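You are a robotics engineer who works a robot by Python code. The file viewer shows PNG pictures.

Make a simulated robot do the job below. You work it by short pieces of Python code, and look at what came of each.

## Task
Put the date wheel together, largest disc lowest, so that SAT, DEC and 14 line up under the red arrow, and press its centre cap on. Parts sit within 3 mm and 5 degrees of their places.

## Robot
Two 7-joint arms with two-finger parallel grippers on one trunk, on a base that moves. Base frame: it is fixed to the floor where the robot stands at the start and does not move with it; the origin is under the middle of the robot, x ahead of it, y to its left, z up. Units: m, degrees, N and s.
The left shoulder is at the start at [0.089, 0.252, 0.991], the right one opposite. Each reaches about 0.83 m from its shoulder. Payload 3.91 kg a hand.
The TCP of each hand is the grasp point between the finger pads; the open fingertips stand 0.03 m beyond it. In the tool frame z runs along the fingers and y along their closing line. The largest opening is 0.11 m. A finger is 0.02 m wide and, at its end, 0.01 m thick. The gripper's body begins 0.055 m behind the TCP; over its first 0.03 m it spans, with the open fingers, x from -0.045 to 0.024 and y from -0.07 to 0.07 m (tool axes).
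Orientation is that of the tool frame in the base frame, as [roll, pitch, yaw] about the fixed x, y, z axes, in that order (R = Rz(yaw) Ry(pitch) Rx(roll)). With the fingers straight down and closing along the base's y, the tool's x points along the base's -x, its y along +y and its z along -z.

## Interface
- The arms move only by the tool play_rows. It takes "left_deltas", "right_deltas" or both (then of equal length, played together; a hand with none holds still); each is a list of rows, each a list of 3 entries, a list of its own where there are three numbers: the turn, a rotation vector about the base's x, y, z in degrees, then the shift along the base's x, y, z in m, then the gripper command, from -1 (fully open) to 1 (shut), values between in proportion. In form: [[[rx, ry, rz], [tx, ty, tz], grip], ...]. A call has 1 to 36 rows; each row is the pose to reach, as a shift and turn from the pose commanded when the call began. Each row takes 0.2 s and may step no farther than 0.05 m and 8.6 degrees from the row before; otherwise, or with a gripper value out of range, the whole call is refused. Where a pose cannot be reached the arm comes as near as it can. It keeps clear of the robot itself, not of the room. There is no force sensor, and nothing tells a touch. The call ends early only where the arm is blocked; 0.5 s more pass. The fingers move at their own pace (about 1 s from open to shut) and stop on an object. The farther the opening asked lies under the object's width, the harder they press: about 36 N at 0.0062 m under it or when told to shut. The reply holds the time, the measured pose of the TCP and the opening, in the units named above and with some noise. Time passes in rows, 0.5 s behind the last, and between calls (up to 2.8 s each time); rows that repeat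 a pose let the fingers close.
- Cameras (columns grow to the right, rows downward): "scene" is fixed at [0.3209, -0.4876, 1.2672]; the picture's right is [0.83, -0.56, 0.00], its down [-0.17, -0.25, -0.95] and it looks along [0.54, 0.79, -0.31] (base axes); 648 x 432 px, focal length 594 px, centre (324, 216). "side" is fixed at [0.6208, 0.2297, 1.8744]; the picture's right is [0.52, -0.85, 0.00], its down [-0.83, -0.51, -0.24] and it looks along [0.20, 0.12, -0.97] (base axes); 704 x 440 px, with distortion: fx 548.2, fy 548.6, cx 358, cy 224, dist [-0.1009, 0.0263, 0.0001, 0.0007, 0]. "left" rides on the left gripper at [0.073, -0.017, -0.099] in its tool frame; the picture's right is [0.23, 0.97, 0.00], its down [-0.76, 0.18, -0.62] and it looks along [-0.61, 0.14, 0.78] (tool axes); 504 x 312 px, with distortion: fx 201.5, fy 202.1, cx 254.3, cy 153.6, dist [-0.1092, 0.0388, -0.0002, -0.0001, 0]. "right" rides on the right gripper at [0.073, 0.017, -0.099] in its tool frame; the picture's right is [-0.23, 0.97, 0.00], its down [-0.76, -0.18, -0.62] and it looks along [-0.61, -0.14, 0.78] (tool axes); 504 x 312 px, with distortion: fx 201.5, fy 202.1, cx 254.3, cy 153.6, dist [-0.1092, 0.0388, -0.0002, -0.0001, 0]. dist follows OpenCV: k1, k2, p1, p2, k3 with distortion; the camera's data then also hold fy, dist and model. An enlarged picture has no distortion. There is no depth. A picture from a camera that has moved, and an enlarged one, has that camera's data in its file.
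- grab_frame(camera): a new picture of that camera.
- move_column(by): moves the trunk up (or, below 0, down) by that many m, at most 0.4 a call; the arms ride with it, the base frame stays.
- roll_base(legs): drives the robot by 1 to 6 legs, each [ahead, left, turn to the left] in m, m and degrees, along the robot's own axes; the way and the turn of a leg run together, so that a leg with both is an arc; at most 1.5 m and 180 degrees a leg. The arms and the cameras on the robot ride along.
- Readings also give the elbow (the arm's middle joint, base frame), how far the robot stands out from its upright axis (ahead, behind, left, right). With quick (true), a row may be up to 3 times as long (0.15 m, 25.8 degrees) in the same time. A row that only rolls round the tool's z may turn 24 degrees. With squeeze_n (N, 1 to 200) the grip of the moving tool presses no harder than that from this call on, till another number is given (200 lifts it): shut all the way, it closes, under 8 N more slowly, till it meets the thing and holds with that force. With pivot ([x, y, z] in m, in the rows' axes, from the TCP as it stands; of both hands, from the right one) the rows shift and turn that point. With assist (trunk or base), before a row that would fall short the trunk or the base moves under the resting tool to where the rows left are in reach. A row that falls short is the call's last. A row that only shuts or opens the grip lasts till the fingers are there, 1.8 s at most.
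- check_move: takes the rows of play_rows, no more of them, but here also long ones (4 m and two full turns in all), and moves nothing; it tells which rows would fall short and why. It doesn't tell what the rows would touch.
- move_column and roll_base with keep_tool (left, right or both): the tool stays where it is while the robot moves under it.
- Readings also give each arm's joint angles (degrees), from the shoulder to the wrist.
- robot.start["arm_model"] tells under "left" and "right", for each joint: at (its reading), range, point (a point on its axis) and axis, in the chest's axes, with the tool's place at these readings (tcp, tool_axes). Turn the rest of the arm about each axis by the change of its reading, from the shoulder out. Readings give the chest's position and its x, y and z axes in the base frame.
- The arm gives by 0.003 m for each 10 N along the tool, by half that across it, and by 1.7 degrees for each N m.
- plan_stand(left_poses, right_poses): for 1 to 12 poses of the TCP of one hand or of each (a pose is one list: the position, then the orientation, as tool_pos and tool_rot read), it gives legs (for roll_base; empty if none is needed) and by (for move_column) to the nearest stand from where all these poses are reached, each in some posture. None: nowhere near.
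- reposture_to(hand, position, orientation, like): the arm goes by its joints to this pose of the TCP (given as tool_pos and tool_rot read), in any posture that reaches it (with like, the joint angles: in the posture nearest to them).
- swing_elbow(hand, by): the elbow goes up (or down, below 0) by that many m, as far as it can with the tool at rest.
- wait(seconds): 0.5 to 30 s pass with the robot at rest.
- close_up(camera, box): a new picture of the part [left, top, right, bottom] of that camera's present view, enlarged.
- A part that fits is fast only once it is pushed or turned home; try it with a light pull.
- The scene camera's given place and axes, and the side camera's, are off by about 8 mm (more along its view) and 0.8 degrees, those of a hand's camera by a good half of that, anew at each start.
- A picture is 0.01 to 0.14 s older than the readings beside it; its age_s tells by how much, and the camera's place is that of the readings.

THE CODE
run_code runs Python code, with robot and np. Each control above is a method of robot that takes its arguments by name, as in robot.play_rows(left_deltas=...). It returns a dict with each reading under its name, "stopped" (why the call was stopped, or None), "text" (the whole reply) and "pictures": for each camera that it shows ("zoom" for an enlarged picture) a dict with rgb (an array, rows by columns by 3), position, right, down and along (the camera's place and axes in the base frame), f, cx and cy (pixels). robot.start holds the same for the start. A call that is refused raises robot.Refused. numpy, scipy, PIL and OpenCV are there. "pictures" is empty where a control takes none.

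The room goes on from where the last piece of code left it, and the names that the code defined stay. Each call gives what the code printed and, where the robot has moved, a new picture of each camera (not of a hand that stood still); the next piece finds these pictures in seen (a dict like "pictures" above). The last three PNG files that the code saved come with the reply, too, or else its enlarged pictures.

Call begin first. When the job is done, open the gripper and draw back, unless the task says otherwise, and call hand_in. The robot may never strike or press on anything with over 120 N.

Request:
begin()

```text
The code runs in /workdir/runs/start0.
time_s: 0.0
left_tool_pos: [0.3204, 0.3365, 1.0793]
left_tool_rot: [-180.0, 0.0, -179.8]
left_grip_width: 0.1099
left_joint angles: [42.0, 121.0, 34.0, 120.2, 138.1, -103.1, 44.4]
left_elbow: [0.0946, 0.5283, 1.1796]
right_tool_pos: [0.4321, 0.0253, 1.08]
right_tool_rot: [180.0, 0.0, -180.0]
right_grip_width: 0.1099
right_joint angles: [148.6, 4.0, -67.4, 82.6, 111.3, -115.2, 88.0]
right_elbow: [0.3922, -0.2454, 1.128]
trunk travel left (down, up): [-0.25, 0.264]
robot x, y, heading: [0.0011, -0.0035, -0.0]
stands out: [0.487, 0.321, 0.609, 0.32]
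chest position: [0.0732, -0.0012, 1.0029]
chest axes: [[0.8068, 0.0, -0.5908], [0.0, 1.0, 0.0], [0.5908, 0.0, 0.8068]]
at 0 s; pictures: scene, right, left, side
```

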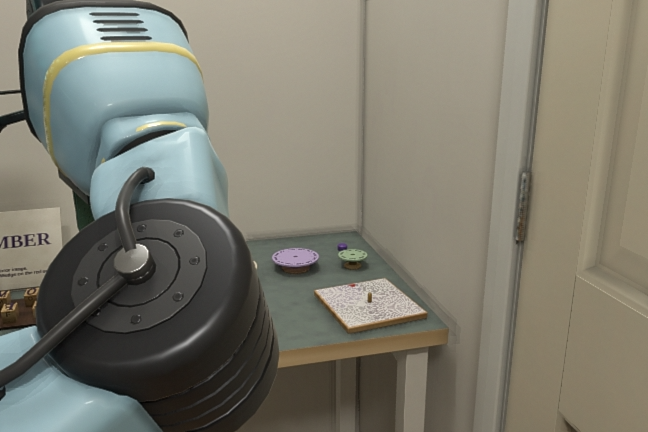

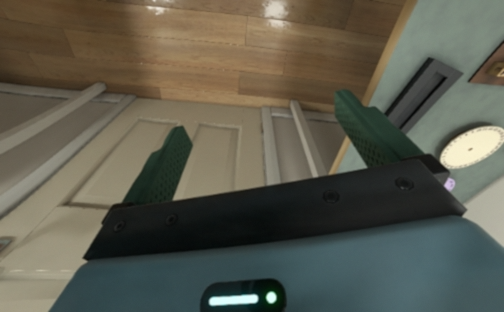

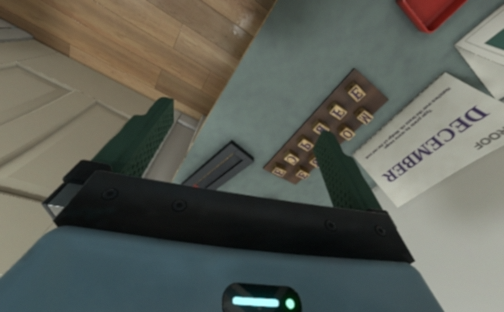

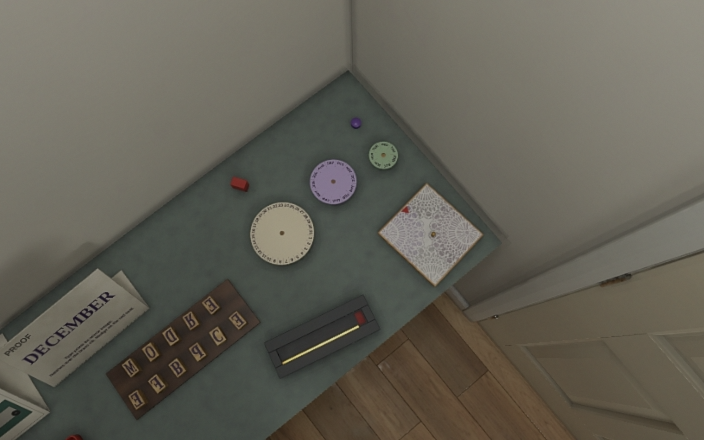

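```python
print(robot.start.keys())
for k,v in robot.start['pictures'].items():
    print(k,{a:(b if a!='rgb' else b.shape) for a,b in v.items()})
print(robot.start['arm_model'])
r=robot.close_up(camera='side',box=[220,100,500,300])
r=robot.close_up(camera='scene',box=[250,220,460,360])
```

```text
dict_keys(['stopped', 'text', 'time_s', 'left_tool_pos', 'left_tool_rot', 'left_grip_width', 'left_joint angles', 'left_elbow', 'right_tool_pos', 'right_tool_rot', 'right_grip_width', 'right_joint angles', 'right_elbow', 'trunk travel left (down, up)', 'robot x, y, heading', 'stands out', 'chest position', 'chest axes', 'pictures', 'arm_model'])
scene {'position': array([ 0.3209, -0.4876,  1.2672]), 'right': array([ 0.8264, -0.5631,  0.    ]), 'down': array([-0.1734, -0.2545, -0.9514]), 'along': array([ 0.5357,  0.7863, -0.3079]), 'f': 593.5, 'cx': 324.0, 'cy': 216.0, 'age_s': 0.088, 'rgb': (432, 648, 3)}
right {'position': array([0.3578, 0.0411, 1.1777]), 'right': array([ 0.2265,  0.974 , -0.0012]), 'down': array([ 0.7631, -0.1767,  0.6216]), 'along': array([ 0.6053, -0.1417, -0.7833]), 'f': 201.5, 'cx': 254.3, 'cy': 153.6, 'fy': 202.1, 'dist': array([-1.092e-01,  3.880e-02, -2.000e-04, -1.000e-04,  0.000e+00]), 'model': 'radial', 'age_s': 0.042, 'rgb': (312, 504, 3)}
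left {'position': array([0.2456, 0.3201, 1.178 ]), 'right': array([-2.285e-01,  9.735e-01,  5.000e-04]), 'down': array([0.7605, 0.1782, 0.6245]), 'along': array([ 0.6078,  0.1431, -0.7811]), 'f': 201.5, 'cx': 254.3, 'cy': 153.6, 'fy': 202.1, 'dist': array([-1.092e-01,  3.880e-02, -2.000e-04, -1.000e-04,  0.000e+00]), 'model': 'radial', 'age_s': 0.017, 'rgb': (312, 504, 3)}
side {'position': array([0.6208, 0.2297, 1.8744]), 'right': array([ 0.5214, -0.8533,  0.    ]), 'down': array([-0.8291, -0.5067, -0.2364]), 'along': array([ 0.2017,  0.1233, -0.9717]), 'f': 548.2, 'cx': 358.0, 'cy': 224.0, 'fy': 548.6, 'dist': array([-1.009e-01,  2.630e-02,  1.000e-04,  7.000e-04,  0.000e+00]), 'model': 'radial', 'age_s': 0.098, 'rgb': (440, 704, 3)}
{'left': {'at': [41.97, 120.98, 34.04, 120.22, 138.05, -103.09, 44.39], 'range': [[-66.0, 170.0], [-23.0, 147.0], [-147.0, 147.0], [2.0, 144.0], [-164.0, 164.0], [-115.0, 115.0], [-172.0, 172.0]], 'point': [[0.02, 0.182, 0.0], [0.02, 0.252, 0.0], [-0.0144, 0.3376, 0.0382], [-0.0857, 0.5287, 0.1547], [-0.0481, 0.4796, 0.2368], [0.0414, 0.3375, 0.361], [0.0739, 0.3375, 0.3167]], 'axis': [[0.0, -1.0, 0.0], [0.7435, 0.0, 0.6688], [0.3443, -0.8573, -0.3827], [0.8913, 0.4266, -0.1538], [-0.4283, 0.6805, -0.5945], [-0.5634, -0.7155, -0.4131], [-0.5911, -0.0003, 0.8066]], 'slides': [False, False, False, False, False, False, False], 'tcp': [0.1537, 0.3375, 0.2078], 'tool_axes': [[-0.8066, -0.0013, -0.5911], [-0.0013, 1.0, -0.0006], [0.5911, 0.0003, -0.8066]]}, 'right': {'at': [148.62, 3.96, -67.41, 82.61, 111.26, -115.17, 87.98], 'range': [[-66.0, 170.0], [-23.0, 147.0], [-147.0, 147.0], [2.0, 144.0], [-164.0, 164.0], [-115.0, 115.0], [-172.0, 172.0]], 'point': [[0.02, -0.182, 0.0], [0.02, -0.252, 0.0], [0.0719, -0.2589, 0.085], [0.184, -0.2474, 0.2911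], [0.1785, -0.164, 0.351], [0.1314, 0.0249, 0.4266], [0.1639, 0.0249, 0.3822]], 'axis': [[0.0, -1.0, 0.0], [0.8537, 0.0, -0.5207], [0.5194, -0.0691, 0.8517], [-0.8021, -0.3832, 0.4581], [-0.2255, 0.9046, 0.3619], [0.8063, -0.0352, 0.5905], [0.5909, -0.0001, -0.8068]], 'slides': [False, False, False, False, False, False, False], 'tcp': [0.2436, 0.0249, 0.2733], 'tool_axes': [[-0.8068, 0.0, -0.5909], [0.0001, 1.0, -0.0001], [0.5909, -0.0001, -0.8068]]}}
at 0 s; pictures: 002_zoom.png, 003_zoom.png
```

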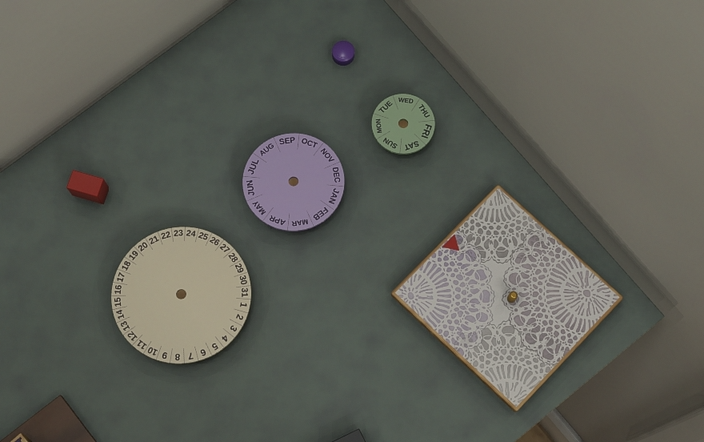

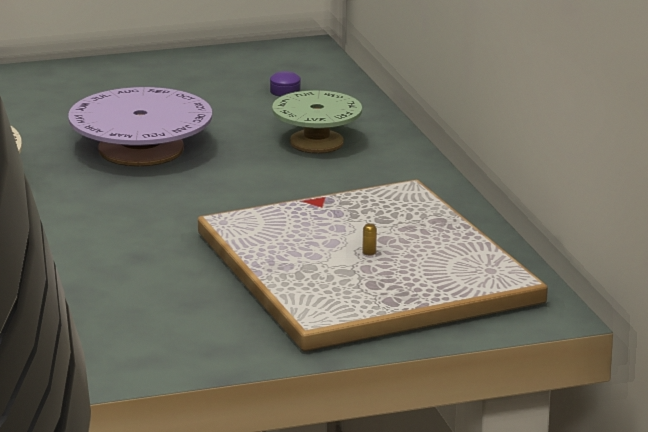

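```python
r1=robot.close_up(camera='scene',box=[265,232,373,304])
r2=robot.close_up(camera='scene',box=[310,265,430,345])
r3=robot.close_up(camera='side',box=[290,110,420,215])
```

```text
at 0 s; pictures: 004_zoom.png, 005_zoom.png, 006_zoom.png
```

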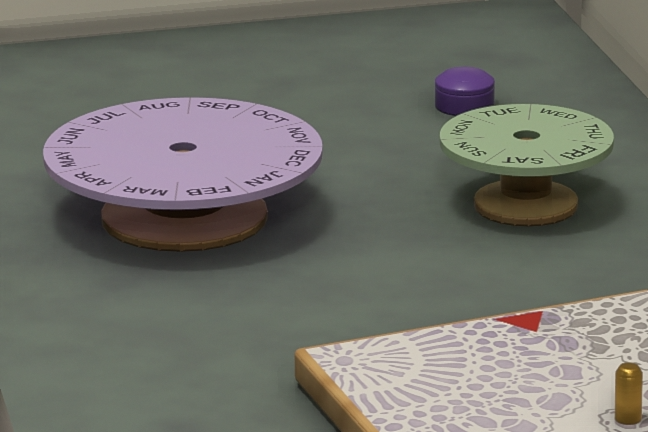

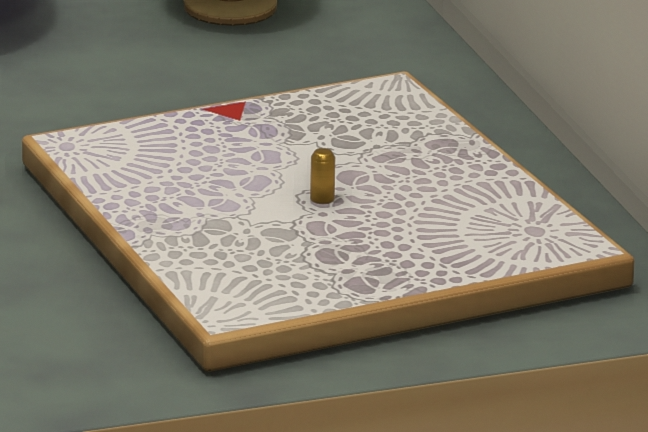

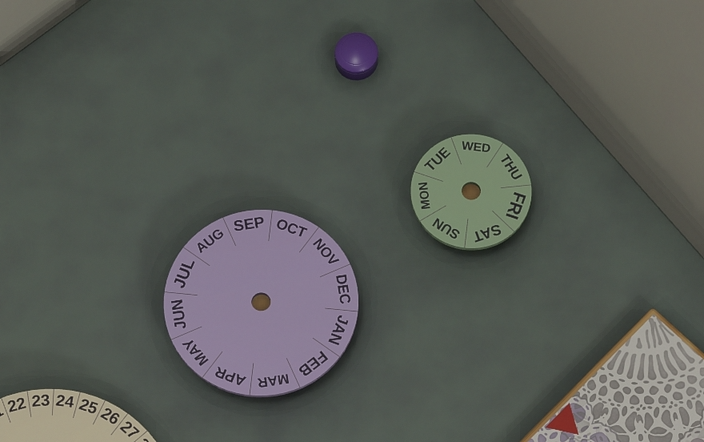

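```python
import cv2
from scipy.spatial.transform import Rotation as Rot
from PIL import Image
def ray(c,u,v):
    fy=c.get('fy',c['f'])
    if 'dist' in c and c['dist'] is not None:
        K=np.array([[c['f'],0,c['cx']],[0,fy,c['cy']],[0,0,1.]])
        p=cv2.undistortPointsIter(np.array([[[u,v]]],float),K,np.array(c['dist'],float),None,None,(cv2.TERM_CRITERIA_COUNT|cv2.TERM_CRITERIA_EPS,50,1e-9))[0,0]
        x,y=p
    else:
        x=(u-c['cx'])/c['f']; y=(v-c['cy'])/fy
    d=np.array(c['along'])+x*np.array(c['right'])+y*np.array(c['down'])
    return np.array(c['position'],float),d/np.linalg.norm(d)
def onz(c,u,v,z):
    o,d=ray(c,u,v); return o+d*(z-o[2])/d[2]
def tri(*obs):
    A=np.zeros((3,3));b=np.zeros(3);rs=[]
    for c,u,v in obs:
        o,d=ray(c,u,v);M=np.eye(3)-np.outer(d,d);A+=M;b+=M@o;rs.append((o,M))
    p=np.linalg.solve(A,b)
    return p,[round(float(np.linalg.norm(M@(p-o))),4) for o,M in rs]
def proj(c,P):
    P=np.atleast_2d(P)-np.array(c['position'])
    z=P@np.array(c['along']);x=P@np.array(c['right'])/z;y=P@np.array(c['down'])/z
    if 'dist' in c and c['dist'] is not None:
        k1,k2,p1,p2,k3=c['dist'];r2=x*x+y*y;s=1+k1*r2+k2*r2**2+k3*r2**3
        x,y=x*s+2*p1*x*y+p2*(r2+2*x*x),y*s+p1*(r2+2*y*y)+2*p2*x*y
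    return np.stack([c['f']*x+c['cx'],c.get('fy',c['f'])*y+c['cy']],1)
np.set_printoptions(precision=4,suppress=True)
A=r1['pictures']['zoom'];B=r2['pictures']['zoom'];C=r3['pictures']['zoom']
print({k:v for k,v in C.items() if k!='rgb'})
D=robot.close_up(camera='side',box=[365,175,505,295])['pictures']['zoom']
E=robot.close_up(camera='side',box=[222,190,342,275])['pictures']['zoom']
print('purple',tri((A,183,147),(C,261,301)))
print('green',tri((A,526,135),(C,471,191)))
print('cap',tri((A,465,76),(C,356,53)))
print('arrow',tri((A,537,332),(C,579,433)))
```

```text
{'position': array([0.6208, 0.2297, 1.8744]), 'right': array([ 0.5214, -0.8533,  0.    ]), 'down': array([-0.8291, -0.5067, -0.2364]), 'along': array([ 0.2017,  0.1233, -0.9717]), 'f': 2293.0, 'cx': 364.8, 'cy': 479.3, 'age_s': 0.098}
purple (array([0.8888, 0.4497, 0.8284]), [0.002, 0.002])
green (array([0.9883, 0.3927, 0.8291]), [0.0013, 0.0013])
cap (array([1.0269, 0.4811, 0.8141]), [0.0019, 0.0019])
arrow (array([0.9141, 0.2879, 0.8167]), [0.0012, 0.0012])
at 0 s; pictures: 007_zoom.png, 008_zoom.png
```

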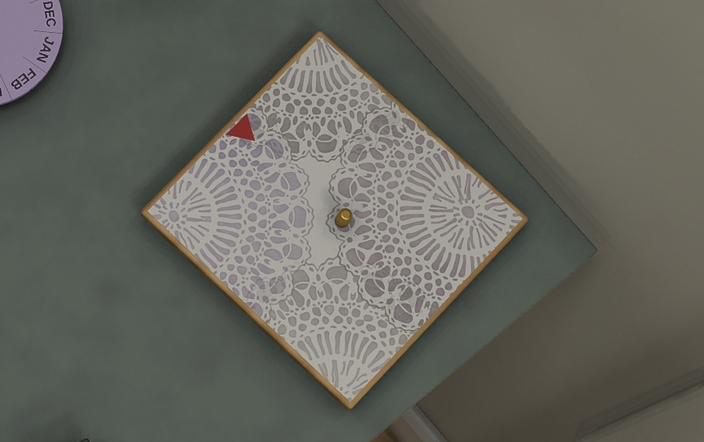

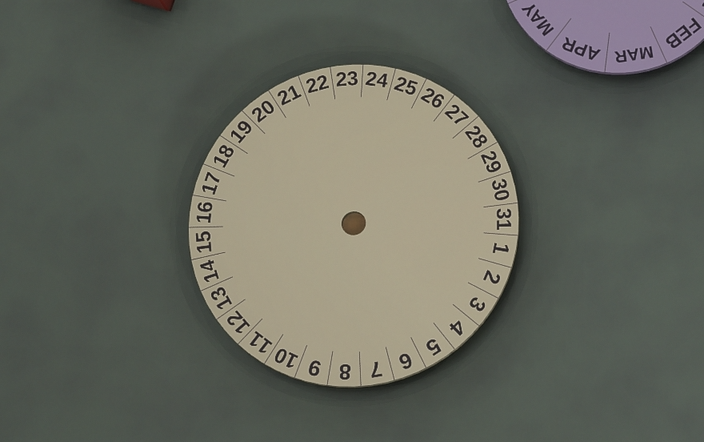

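```python
print('pin top',tri((B,323,152),(D,345,214)))
print('pin base',tri((B,322.5,199),(D,341.5,222)))
for n,b,d in [('c1',(23,138),(142,212)),('c2',(408,71),(320,32)),('c3',(634,256),(528,218)),('c4',(207,341),(350,408))]:
    print(n,tri((B,*b),(D,*d)))
z=0.829
c=onz(E,353.5,223,z);print('big',c,[np.linalg.norm(onz(E,u,v,z)-c) for u,v in [(189,225),(519,223),(355,64),(353,386)]], np.linalg.norm(onz(E,341.5,223,z)-onz(E,365.5,223,z)))
c=onz(C,261,301,z);print('pur',c,[np.linalg.norm(onz(C,u,v,z)-c) for u,v in [(164,301),(359,301),(261,209),(261,396)]])
c=onz(C,471,191,z);print('grn',c,[np.linalg.norm(onz(C,u,v,z)-c) for u,v in [(411,191),(532,191),(471,134),(471,248)]])
print('cap d',np.linalg.norm(onz(C,334,55,.812)-onz(C,379,55,.812)))
print('pin d',np.linalg.norm(onz(B,310.5,199,.817)-onz(B,334.5,199,.817)))
S=robot.start['pictures']['side'];SC=robot.start['pictures']['scene']
print('table corner far',tri((S,349,70),(SC,357,232)))
print('table corner near',tri((S,498,239),(SC,448,329)))
for u,v in [(349,70),(498,239),(270,437),(0,322),(240,184),(265,342),(362,294),(381,328),(280,378),(229,279),(261,321),(137,418)]:
    print(u,v,onz(S,u,v,0.80))
```

```text
pin top (array([0.899 , 0.2256, 0.8337]), [0.0013, 0.0013])
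pin base (array([0.8985, 0.2249, 0.8178]), [0.0015, 0.0015])
c1 (array([0.8479, 0.3199, 0.8154]), [0.0018, 0.0018])
c2 (array([0.9864, 0.2883, 0.8164]), [0.0015, 0.0015])
c3 (array([0.9522, 0.1403, 0.8184]), [0.0008, 0.0008])
c4 (array([0.8134, 0.1712, 0.8182]), [0.0017, 0.0017])
big [0.7446 0.48   0.829 ] [np.float64(0.06224999736355863), np.float64(0.06265999716334408), np.float64(0.06257884117003107), np.float64(0.06241926648272274)] 0.009086646114321867
pur [0.8868 0.4505 0.829 ] [np.float64(0.04638823279171408), np.float64(0.04686646199575227), np.float64(0.04662140545703331), np.float64(0.04717799646352766)]
grn [0.9871 0.3934 0.829 ] [np.float64(0.02903920049731461), np.float64(0.02952318717226984), np.float64(0.029474241542047808), np.float64(0.02910877338078539)]
cap d 0.02246800168826056
pin d 0.007567536984009693
table corner far (array([1.1301, 0.5632, 0.7987]), [0.0009, 0.0009])
table corner near (array([0.9666, 0.1077, 0.7981]), [0.0018, 0.0018])
349 70 [1.1286 0.5632 0.8   ]
498 239 [0.9644 0.109  0.8   ]
270 437 [0.4077 0.2928 0.8   ]
0 322 [0.2929 0.8773 0.8   ]
240 184 [0.7892 0.6183 0.8   ]
265 342 [0.5502 0.3971 0.8   ]
362 294 [0.7275 0.2858 0.8   ]
381 328 [0.6904 0.2202 0.8   ]
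280 378 [0.5087 0.3355 0.8   ]
229 279 [0.6148 0.5258 0.8   ]
261 321 [0.5797 0.4259 0.8   ]
137 418 [0.2991 0.5275 0.8   ]
at 0 s; pictures: none, as the robot has not moved
```

```python
def RM(rpy): return Rot.from_euler('xyz',rpy,degrees=True)
cmd={h:[np.array(robot.start[h+'_tool_pos'],float),RM(robot.start[h+'_tool_rot'])] for h in('left','right')}
grip={'left':-1.0,'right':-1.0}
last=robot.start
def sync(r,hs=('left','right')):
    for h in hs: cmd[h]=[np.array(r[h+'_tool_pos'],float),RM(r[h+'_tool_rot'])]
def show(r,h):
    print(h,'pos',r[h+'_tool_pos'],'rot',r[h+'_tool_rot'],'w',r[h+'_grip_width'],'q',r[h+'_joint angles'],'elb',r[h+'_elbow'],'stopped',r['stopped'])
def rows_to(h,p=None,R=None,g=None,step=0.025,astep=6.0,hold=1,n=None):
    p0,R0=cmd[h]
    p=p0 if p is None else np.array(p,float)
    R=R0 if R is None else (R if isinstance(R,Rot) else RM(R))
    g=grip[h] if g is None else g
    rv=(R*R0.inv()).as_rotvec(degrees=True);d=p-p0
    if n is None: n=max(1,int(np.ceil(max(np.linalg.norm(d)/step,np.linalg.norm(rv)/astep))))
    rows=[[(rv*i/n).tolist(),(d*i/n).tolist(),float(g)] for i in range(1,n+1)]
    rows+= [rows[-1]]*hold
    return rows,p,R,g
def go(h,p=None,R=None,g=None,step=0.025,astep=6.0,hold=1,n=None,quiet=False,**kw):
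    global last
    rows,p,R,g=rows_to(h,p,R,g,step,astep,hold,n)
    if len(rows)>36:
        p0,R0=cmd[h]; rv=(R*R0.inv()).as_rotvec()
        r=go(h,(p0+p)/2,Rot.from_rotvec(rv/2)*R0,g,step,astep,0,quiet=True,**kw)
        if r['stopped']: return r
        return go(h,p,R,g,step,astep,hold,quiet=quiet,**kw)
    r=robot.play_rows(**{h+'_deltas':rows},**kw);last=r
    grip[h]=g
    if r['stopped']:
        print(r['text']);sync(r,(h,))
    else: cmd[h]=[p,R]
    if not quiet: show(r,h)
    return r
def chk(h,p=None,R=None,**k):
    rows,p,R,g=rows_to(h,p,R,hold=0,**k)
    return robot.check_move(**{h+'_deltas':rows})['text']
def down(yaw): # tool down, camera (+x tool) pointing to azimuth yaw
    return RM([180,0,yaw])
print(cmd['right'][1].as_matrix(),down(180).as_matrix())
# wall corner
for (u,v) in [(362,200),(364,20)]: print(ray(SC,u,v))
print(tri((S,351,30),(SC,362,200)),tri((S,351,30),(SC,362,180)),tri((S,351,30),(SC,362,215)))
print(chk('right',[0.33,-0.2,1.05],down(110)))
```

```text
[[-1. -0. -0.]
 [-0.  1.  0.]
 [ 0.  0. -1.]] [[-1.  0.  0.]
 [ 0.  1.  0.]
 [ 0.  0. -1.]]
(array([ 0.3209, -0.4876,  1.2672]), array([ 0.5918,  0.7553, -0.2816]))
(array([ 0.3209, -0.4876,  1.2672]), array([0.6147, 0.7888, 0.006 ]))
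(array([1.1745, 0.5919, 0.8651]), [0.0063, 0.0063]) (array([1.1484, 0.5691, 0.9219]), [0.0005, 0.0005]) (array([1.1952, 0.61  , 0.8198]), [0.0109, 0.0109])
right hand would fall short: row 11, 12 (row 11: the arm would meet the robot's body; short by 0.017 m and 5.0 degrees; another posture of the arm reaches the last pose; with assist the robot looks for a place from which the rows are in reach)
at 0 s; pictures: scene, side
```

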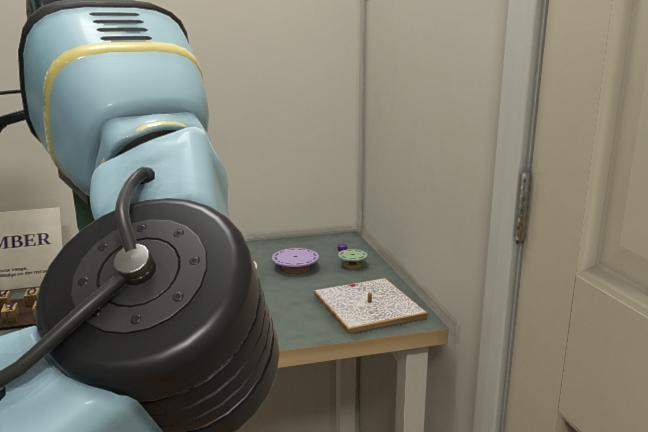

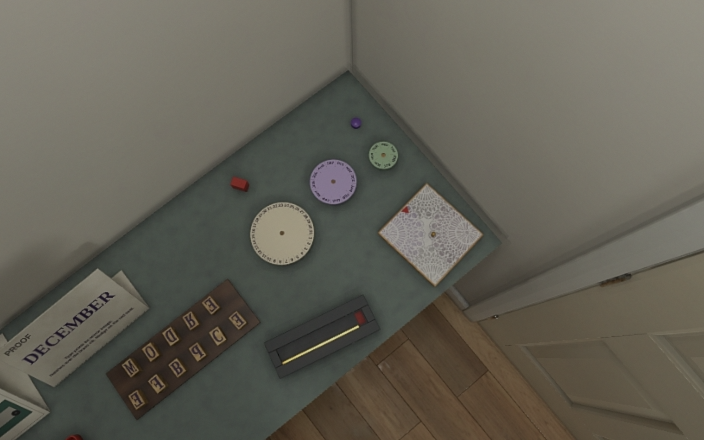

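```python
t=chk('right',[0.45,-0.22,1.0],down(250));print(t)
t2=chk('right',[0.45,-0.22,1.0],down(110));print(t2)
```

```text
every row is in reach
every row is in reach
at 0 s; pictures: scene, side
```

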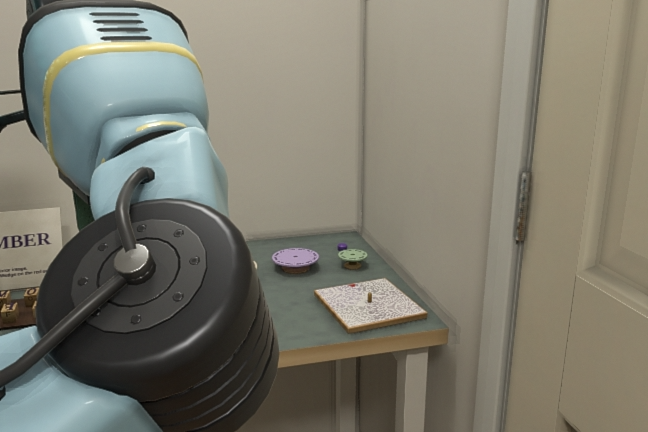

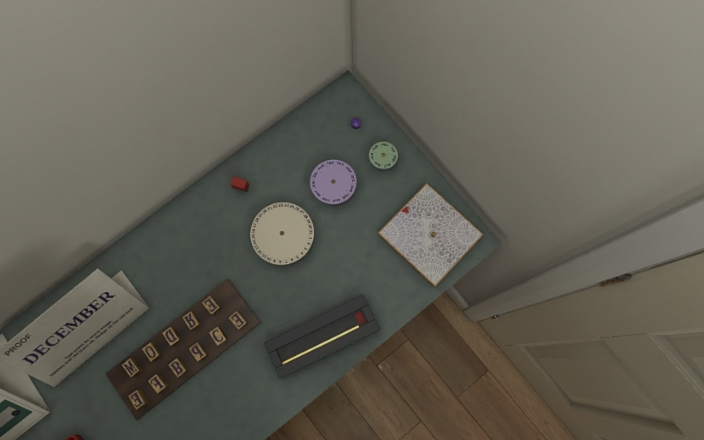

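```python
r=go('right',[0.45,-0.22,1.0],down(110));print(r['text'])
```

```text
right pos [0.4509, -0.2194, 1.0003] rot [179.9, 0.1, 110.0] w 0.1099 q [150.0, 47.9, -83.8, 111.1, 114.1, -105.8, 137.5] elb [0.3131, -0.4814, 1.0931] stopped None
time_s: 3.0
left_tool_pos: [0.3204, 0.3367, 1.0793]
left_tool_rot: [-180.0, 0.0, -179.8]
left_grip_width: 0.1099
left_joint angles: [41.9, 120.9, 34.0, 120.4, 138.0, -103.0, 44.4]
left_elbow: [0.0951, 0.531, 1.1785]
right_tool_pos: [0.4509, -0.2194, 1.0003]
right_tool_rot: [179.9, 0.1, 110.0]
right_grip_width: 0.1099
right_joint angles: [150.0, 47.9, -83.8, 111.1, 114.1, -105.8, 137.5]
right_elbow: [0.3131, -0.4814, 1.0931]
right joints allow a turn about the tool's z of: [40.0, -310.0]
trunk travel left (down, up): [-0.25, 0.264]
robot x, y, heading: [0.0011, -0.0035, -0.0]
stands out: [0.519, 0.321, 0.61, 0.547]
chest position: [0.073, -0.0003, 1.0036]
chest axes: [[0.8074, 0.0, -0.59], [0.0, 1.0, -0.0001], [0.59, 0.0001, 0.8074]]
at 3 s; pictures: scene, right, side
```

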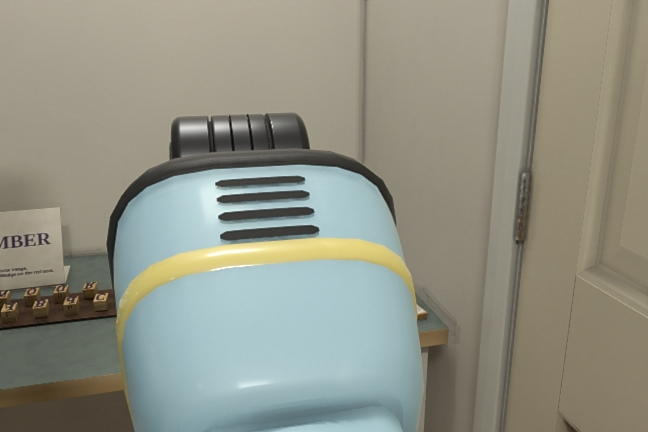

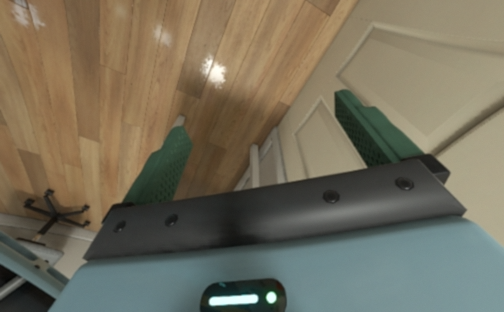

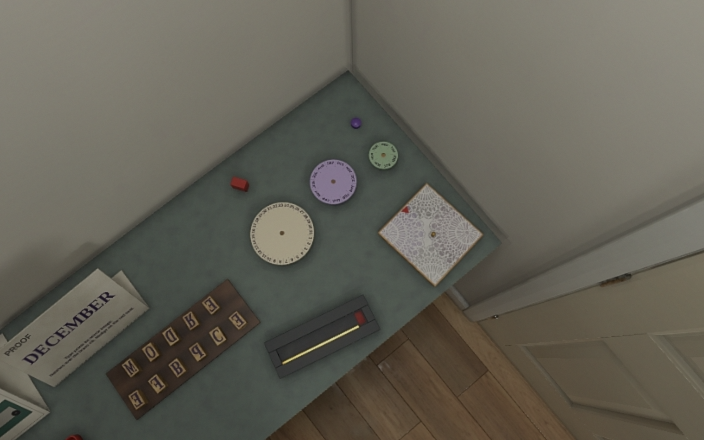

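```python
r=go('right',None,down(210),astep=20)
r=go('right',None,down(310),astep=20)
```

```text
right pos [0.4497, -0.22, 0.9994] rot [179.8, 0.1, -150.0] w 0.1099 q [146.7, 48.0, -80.0, 111.4, 113.0, -107.6, 38.3] elb [0.3197, -0.4769, 1.0818] stopped None
right pos [0.4497, -0.2203, 0.9997] rot [179.9, 0.2, -49.8] w 0.1099 q [145.6, 47.6, -78.6, 111.1, 112.9, -108.6, -61.5] elb [0.3159, -0.4762, 1.0838] stopped None
at 6 s; pictures: scene, right, side
```

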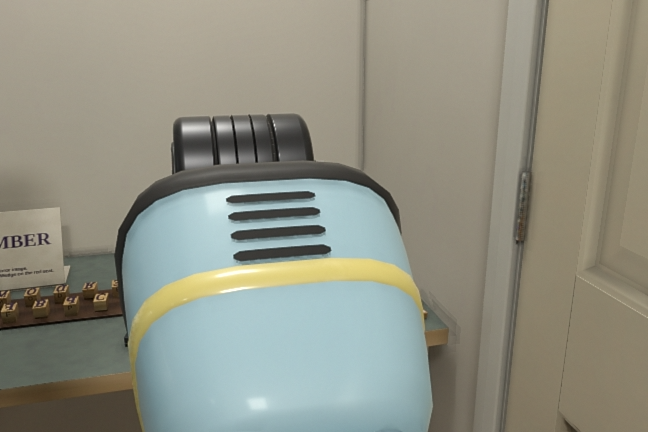

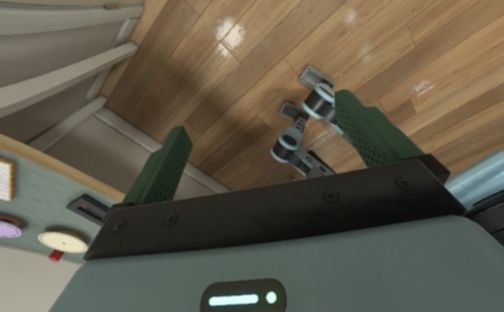

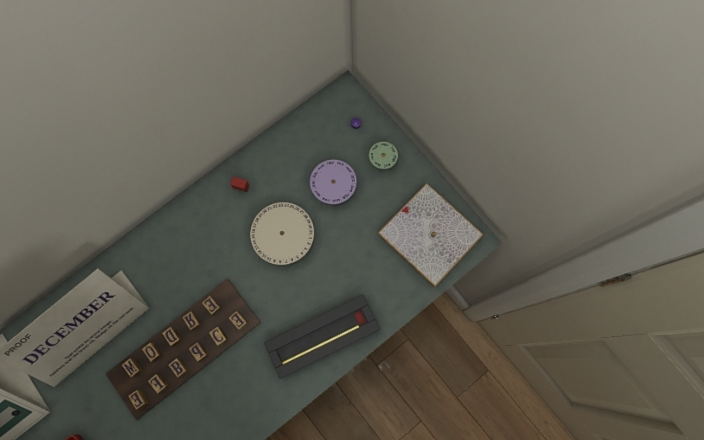

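```python
Rt=Rot.from_rotvec([65,0,0],degrees=True)*down(280)
print(Rt.as_matrix())
print(chk('right',[0.42,-0.02,1.08],Rt))
r=go('right',[0.42,-0.02,1.08],Rt)
```

```text
[[ 0.1736 -0.9848 -0.    ]
 [-0.4162 -0.0734  0.9063]
 [-0.8925 -0.1574 -0.4226]]
every row is in reach
right pos [0.4184, -0.0199, 1.0799] rot [-159.4, 63.4, -67.2] w 0.1099 q [134.0, 45.0, -68.1, 119.8, 122.8, -46.6, -23.5] elb [0.3415, -0.4689, 1.042] stopped None
at 9 s; pictures: scene, right, side
```

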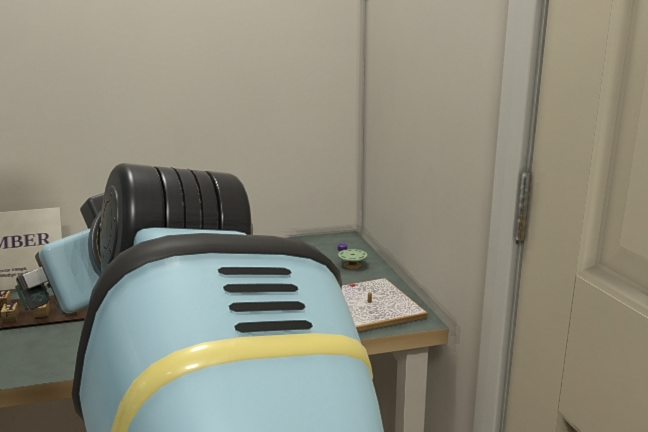

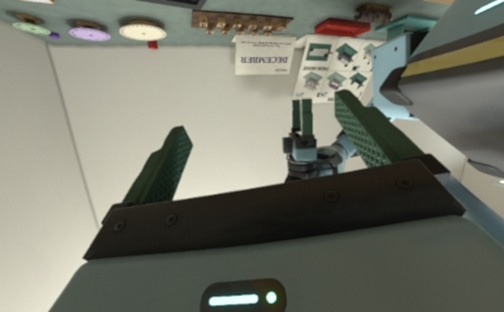

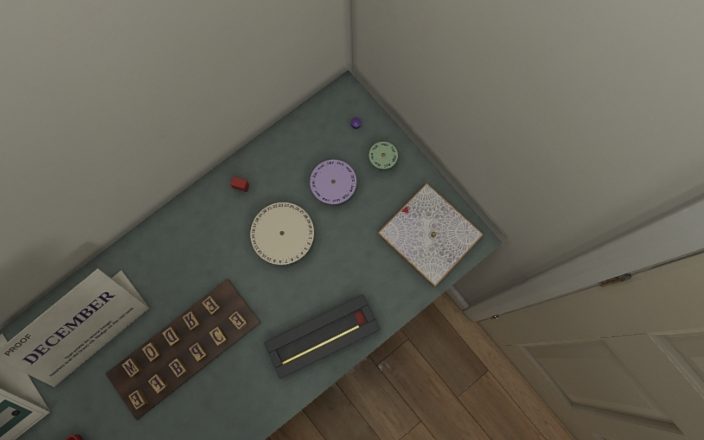

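```python
def savez(c,name,rot=0):
    im=Image.fromarray(np.asarray(c['rgb']).astype(np.uint8))
    if rot: im=im.rotate(rot,expand=True)
    im.save(name)
z1=robot.close_up(camera='right',box=[225,20,385,115])['pictures']['zoom'];savez(z1,'a.png',180)
Rt=Rot.from_rotvec([90,0,0],degrees=True)*down(280)
r=go('right',[0.42,-0.0,1.12],Rt)
z2=robot.close_up(camera='right',box=[200,10,440,190])['pictures']['zoom'];savez(z2,'b.png',180)
```

```text
right pos [0.4203, -0.0017, 1.1202] rot [-89.1, 80.0, 0.7] w 0.1099 q [120.8, 43.4, -60.6, 123.2, 122.6, -24.9, -29.0] elb [0.3487, -0.4628, 0.9916] stopped None
at 11 s; pictures: scene, right, side, a.png, b.png
```

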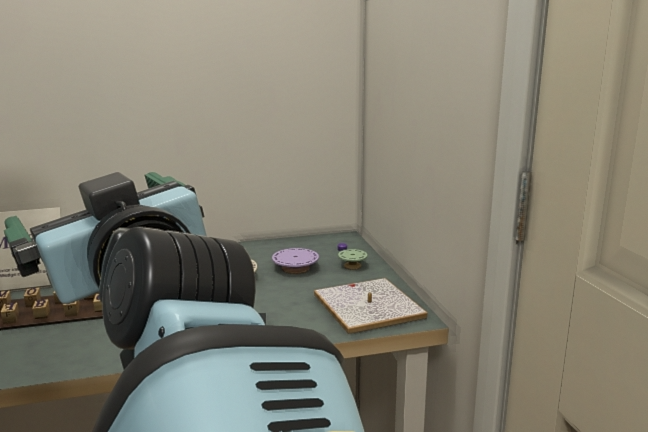

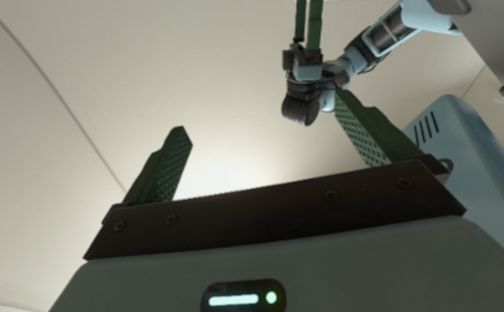

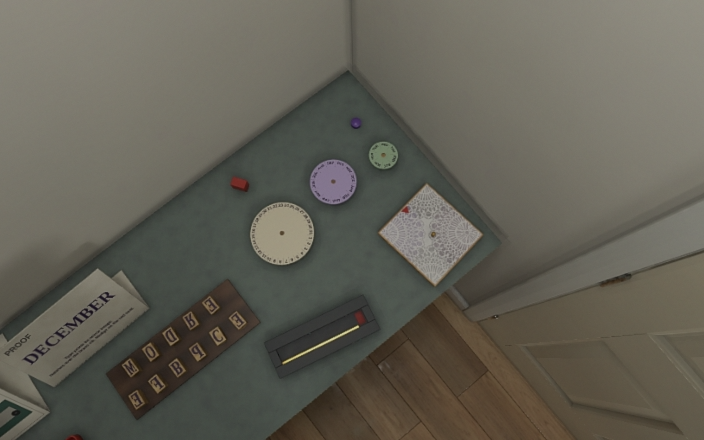

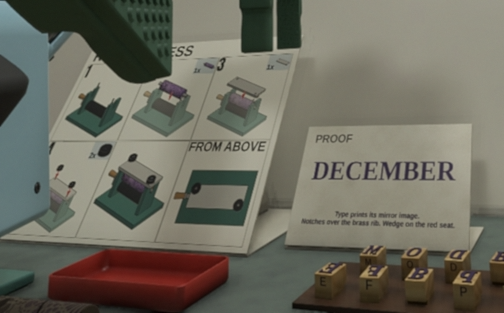

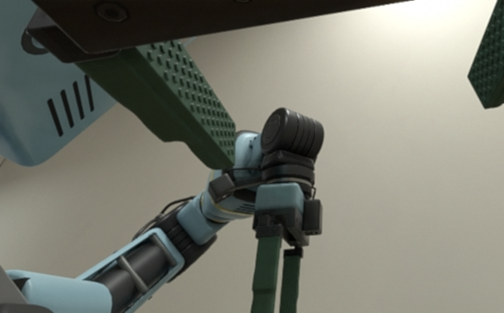

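```python
AM=robot.start['arm_model']
def fk(h,q,r=None):
    r=r or last
    m=AM[h];T=np.eye(4);pts=[]
    for i in range(7):
        a=np.array(m['axis'][i]);a=a/np.linalg.norm(a);p=np.array(m['point'][i])
        pts.append((T@np.r_[p,1])[:3])
        Ri=Rot.from_rotvec(a*np.radians(q[i]-m['at'][i])).as_matrix()
        Ti=np.eye(4);Ti[:3,:3]=Ri;Ti[:3,3]=p-Ri@p;T=T@Ti
    tcp=(T@np.r_[m['tcp'],1])[:3];Rr=T[:3,:3]@np.array(m['tool_axes']).T
    Cx=np.array(r['chest axes']).T;c=np.array(r['chest position'])
    return c+Cx@tcp,Rot.from_matrix(Cx@Rr),np.array([c+Cx@p for p in pts])
p,R_,pts=fk('right',last['right_joint angles']);print(p,R_.as_euler('xyz',degrees=True),pts)
for q in ([20,15,0,60,0,0,0],[20,15,0,60,90,0,0],[10,18,0,75,90,0,0]):
    p,R_,pts=fk('right',q);print(q,p,R_.as_euler('xyz',degrees=True),pts[3],pts[5])
zz=robot.close_up(camera='left',box=[290,110,410,215])
zz=robot.close_up(camera='left',box=[80,85,220,190])
```

```text
[0.4193 0.0002 1.1192] [-89.1608  80.0914   0.7677] [[ 0.0878 -0.1815  0.9984]
 [ 0.0878 -0.2515  0.9984]
 [ 0.1601 -0.3201  0.992 ]
 [ 0.3478 -0.4612  0.9904]
 [ 0.3902 -0.3789  1.0352]
 [ 0.4191 -0.1897  1.1188]
 [ 0.4192 -0.1347  1.1189]]
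[20, 15, 0, 60, 0, 0, 0] [ 0.3565 -0.4087  0.3125] [-160.4445   41.9585 -162.4684] [ 0.029  -0.3377  0.681 ] [ 0.2233 -0.3841  0.4456]
[20, 15, 0, 60, 90, 0, 0] [ 0.3565 -0.4087  0.3125] [136.347   14.4139  94.171 ] [ 0.029  -0.3377  0.681 ] [ 0.2232 -0.3841  0.4456]
[10, 18, 0, 75, 90, 0, 0] [ 0.3369 -0.403   0.3597] [131.9629  16.144   98.0484] [-0.0231 -0.3544  0.7005] [ 0.1921 -0.3879  0.4817]
at 11 s; pictures: 026_zoom.png, 027_zoom.png
```

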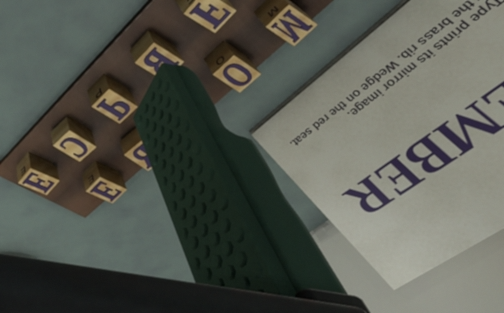

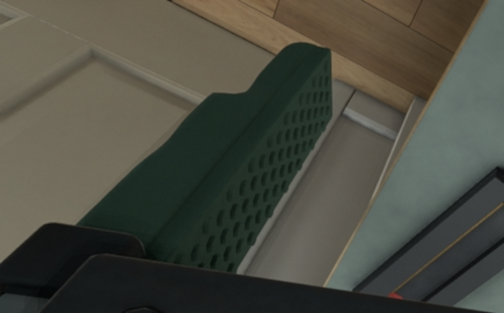

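```python
q=[12,14,0,42,90,0,0]
p,R_,pts=fk('right',q);print(q,p,R_.as_euler('xyz',degrees=True),pts[3],pts[5])
r=go('right',[0.42,-0.25,0.95],Rot.from_rotvec([40,0,0],degrees=True)*down(280))
try:
    r=robot.reposture_to(hand='right',position=p.tolist(),orientation=R_.as_euler('xyz',degrees=True).tolist(),like=q);last=r;sync(r,('right',));print(r['text'])
except robot.Refused as e: print(e)
```

```text
[12, 14, 0, 42, 90, 0, 0] [ 0.1161 -0.4262  0.2198] [162.463   12.7852  95.7417] [-0.0152 -0.3321  0.6909] [ 0.0551 -0.3921  0.3964]
right pos [0.4193, -0.2495, 0.9491] rot [-171.8, 39.1, -77.0] w 0.1099 q [114.6, 74.5, -58.9, 121.6, 124.6, -78.4, -50.5] elb [0.2021, -0.5667, 0.9921] stopped None
time_s: 19.6
left_tool_pos: [0.3205, 0.3365, 1.0793]
left_tool_rot: [-180.0, 0.0, -179.8]
left_grip_width: 0.1099
left_joint angles: [41.6, 120.7, 33.7, 120.8, 137.6, -102.5, 44.5]
left_elbow: [0.0947, 0.5315, 1.1828]
right_tool_pos: [0.1145, -0.4255, 0.2197]
right_tool_rot: [162.5, 13.0, 95.5]
right_grip_width: 0.1099
right_joint angles: [11.6, 10.4, 9.5, 43.4, 76.4, -3.6, 4.3]
right_elbow: [-0.018, -0.317, 0.6875]
trunk travel left (down, up): [-0.254, 0.26]
robot x, y, heading: [0.0011, -0.0035, -0.0]
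stands out: [0.389, 0.321, 0.61, 0.462]
chest position: [0.072, 0.0016, 1.0079]
chest axes: [[0.8094, 0.0, -0.5873], [0.0, 1.0, 0.0], [0.5873, 0.0, 0.8094]]
at 20 s; pictures: scene, right, side
```

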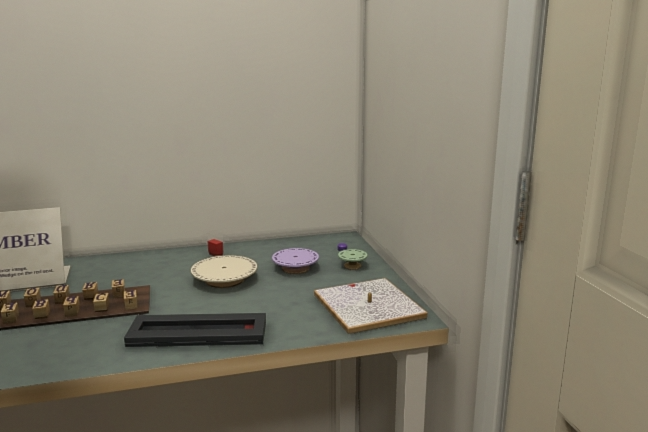

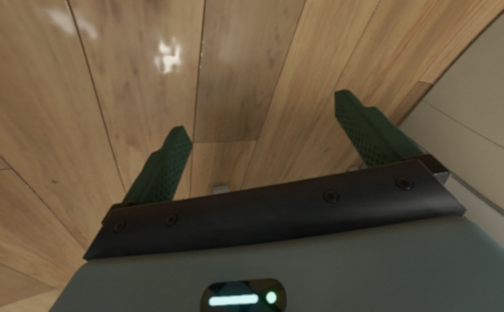

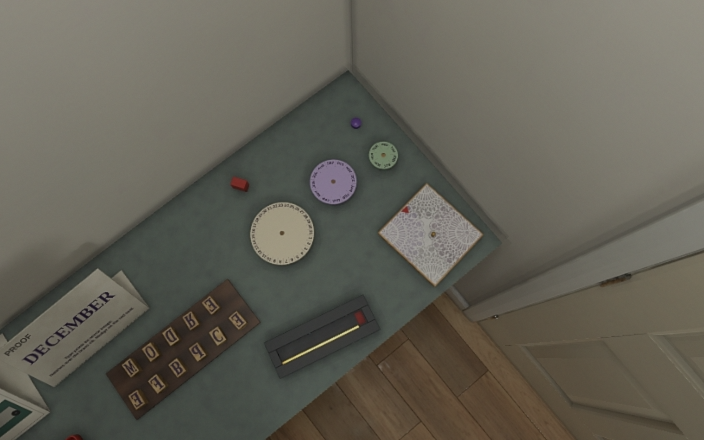

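```python
def cu(cam,box): return robot.close_up(camera=cam,box=[float(b) for b in box])['pictures']['zoom']
ref={}
ref['scene_full']=seen['scene'];ref['side_full']=seen['side']
ref['big_scene']=cu('scene',[170,230,278,302])
print('big',tri((ref['big_scene'],324,222),(E,353.5,223)))
poses=[[0.77,0.45,0.85,180,0,140],[0.89,0.185,0.84,180,0,77],[0.887,0.45,0.85,180,0,120],[0.899,0.225,0.85,180,0,247],[0.987,0.393,0.85,180,0,230],[1.026,0.481,0.83,180,0,160],[1.026,0.481,0.95,180,0,160]]
print(robot.plan_stand(left_poses=poses))
```

```text
big (array([0.7471, 0.4788, 0.8294]), [0.0027, 0.0027])
{'stopped': None, 'text': 'legs: [[0.525, 0.0, 0.0]]\nby: 0.0', 'legs': [[0.525, 0.0, 0.0]], 'by': 0.0, 'pictures': {}}
at 20 s; pictures: scene, side, 031_zoom.png
```

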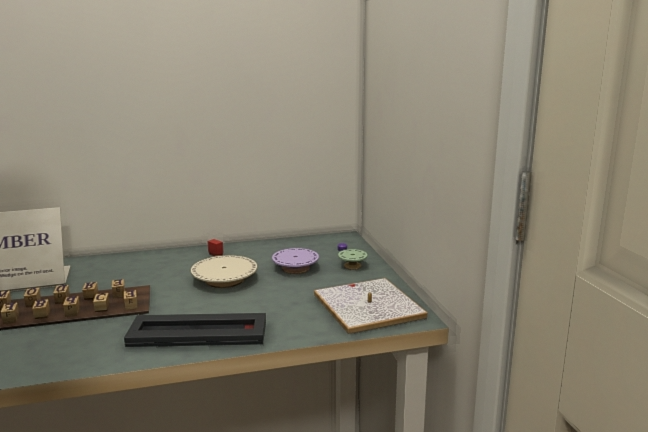

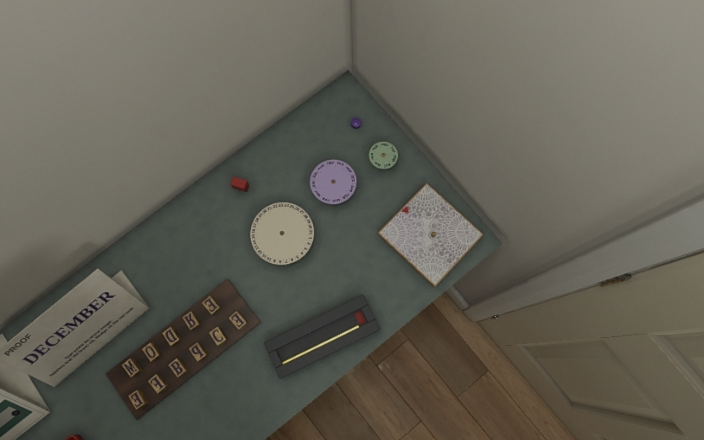

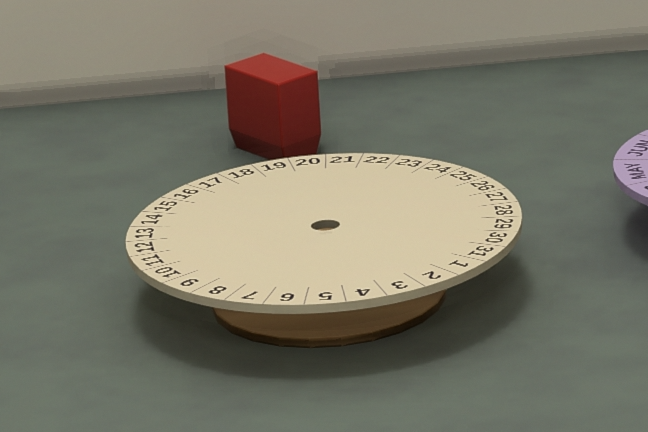

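```python
r=robot.roll_base(legs=[[0.30,-0.02,0]]);last=r;sync(r);print(r['text'])
```

```text
time_s: 22.1
left_tool_pos: [0.6226, 0.3174, 1.0798]
left_tool_rot: [-180.0, 0.0, -179.8]
left_grip_width: 0.1099
left_joint angles: [41.6, 120.7, 33.7, 120.8, 137.6, -102.5, 44.5]
left_elbow: [0.3997, 0.5108, 1.1785]
right_tool_pos: [0.4196, -0.447, 0.2196]
right_tool_rot: [162.5, 12.9, 95.5]
right_grip_width: 0.1099
right_joint angles: [11.6, 10.2, 9.9, 43.6, 75.9, -3.8, 4.5]
right_elbow: [0.2834, -0.3331, 0.6879]
trunk travel left (down, up): [-0.255, 0.26]
robot x, y, heading: [0.3076, -0.0177, -0.1]
stands out: [0.389, 0.321, 0.61, 0.461]
chest position: [0.3752, -0.0203, 1.008]
chest axes: [[0.8093, 0.0, -0.5874], [0.0, 1.0, 0.0], [0.5874, -0.0001, 0.8093]]
at 22 s; pictures: scene, right, left, side
```

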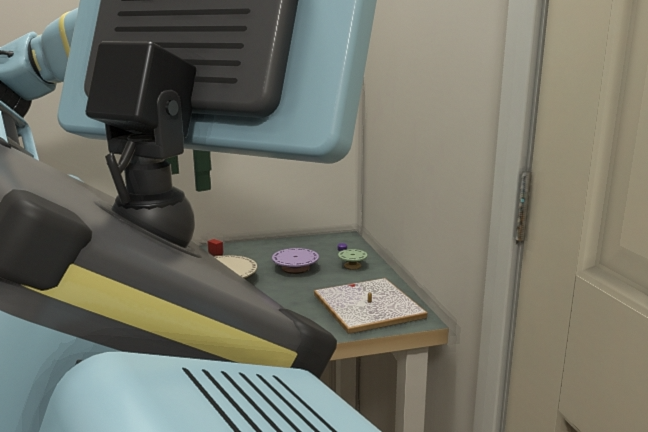

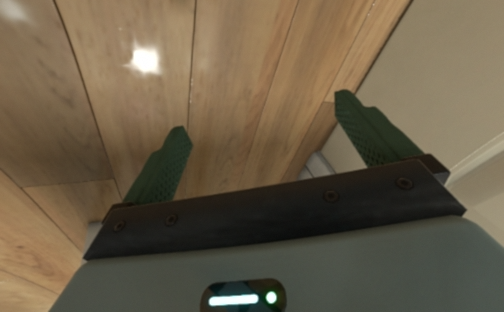

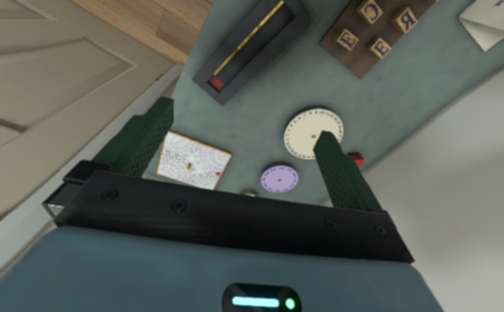

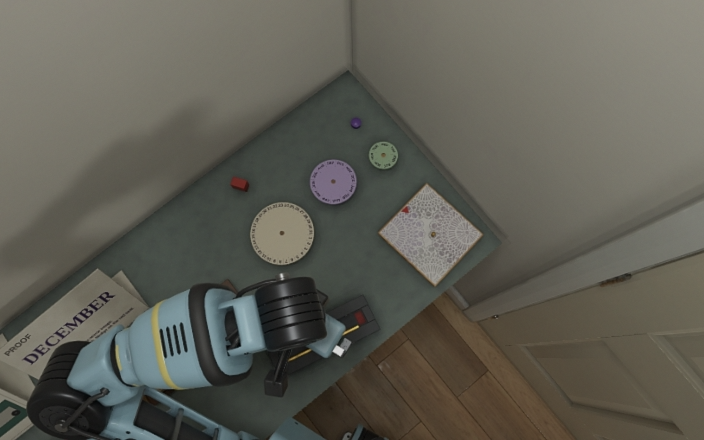

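```python
r=robot.roll_base(legs=[[0.02,0.035,-22]]);last=r;sync(r);print(r['text'])
print(chk('left',[1.0,0.47,0.95],down(160)))
print(chk('left',[1.026,0.481,0.83],down(160)))
```

```text
time_s: 23.9
left_tool_pos: [0.7536, 0.2027, 1.08]
left_tool_rot: [-180.0, 0.1, 157.9]
left_grip_width: 0.1099
left_joint angles: [41.6, 120.7, 33.7, 120.8, 137.6, -102.5, 44.5]
left_elbow: [0.619, 0.467, 1.1821]
right_tool_pos: [0.2759, -0.4285, 0.2191]
right_tool_rot: [162.3, 12.9, 73.5]
right_grip_width: 0.1099
right_joint angles: [11.5, 10.2, 9.9, 43.6, 75.9, -3.8, 4.5]
right_elbow: [0.1915, -0.2745, 0.6885]
trunk travel left (down, up): [-0.255, 0.26]
robot x, y, heading: [0.3306, 0.0123, -22.2]
stands out: [0.389, 0.321, 0.61, 0.462]
chest position: [0.3969, -0.0171, 1.0078]
chest axes: [[0.7496, -0.305, -0.5874], [0.3767, 0.9263, -0.0001], [0.5442, -0.2212, 0.8093]]
every row is in reach
every row is in reach
at 24 s; pictures: scene, right, left, side
```

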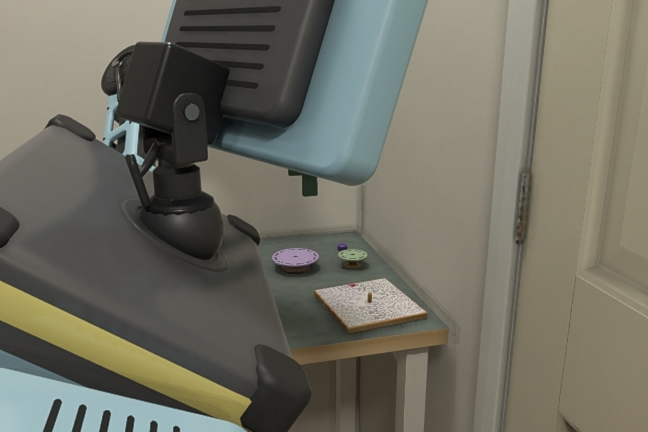

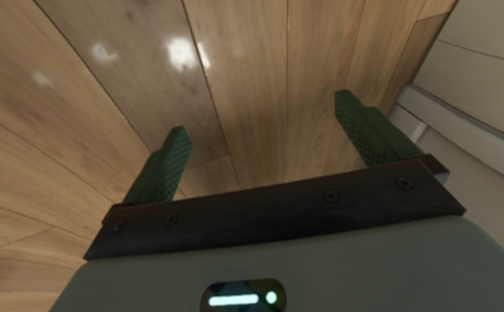

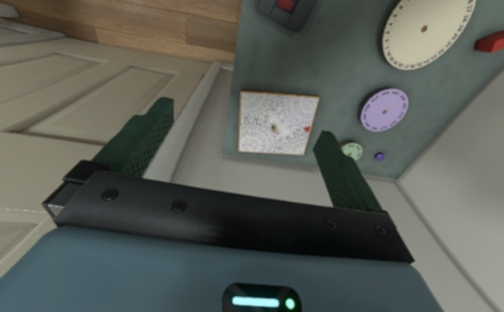

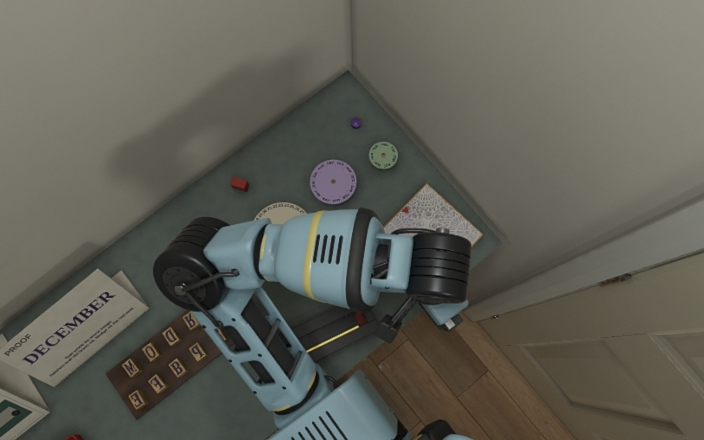

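```python
P={'big':np.array([0.746,0.479,0.829]),'pur':np.array([0.888,0.450,0.829]),'grn':np.array([0.988,0.393,0.829]),'pin':np.array([0.899,0.2256,0.834]),'cap':np.array([1.027,0.481,0.814])}
def az(a): return np.array([np.cos(np.radians(a)),np.sin(np.radians(a)),0.])
def zoom_at(cam,c,Pt,w=84):
    u,v=proj(c,Pt)[0];H,W=c['rgb'].shape[:2];h=w*H/W
    l=np.clip(u-w/2,0,W-w);t=np.clip(v-h/2,0,H-h)
    return robot.close_up(camera=cam,box=[float(l),float(t),float(l+w),float(t+h)])
r=go('left',P['big']-0.02*az(140)+[0,0,0.12],down(140),hold=3)
c=r['pictures']['left']
zr=zoom_at('left',c,P['big']);print(zr.keys(),{k:v for k,v in zr['pictures']['zoom'].items() if k!='rgb'})
print({k:v for k,v in c.items() if k!='rgb'})
zr=zoom_at('left',c,P['big'],220)
```

```text
left pos [0.759, 0.4671, 0.9491] rot [179.8, 0.2, 139.9] w 0.1099 q [101.0, 128.2, -53.7, 116.8, 110.9, -97.0, -23.2] elb [0.46, 0.5263, 1.0915] stopped None
Traceback (most recent call last):
  File "code16", line 8, in <module>
    c=r['pictures']['left']
      ~~~~~~~~~~~~~^^^^^^^^
KeyError: 'left'
at 27 s; pictures: scene, left, side
```

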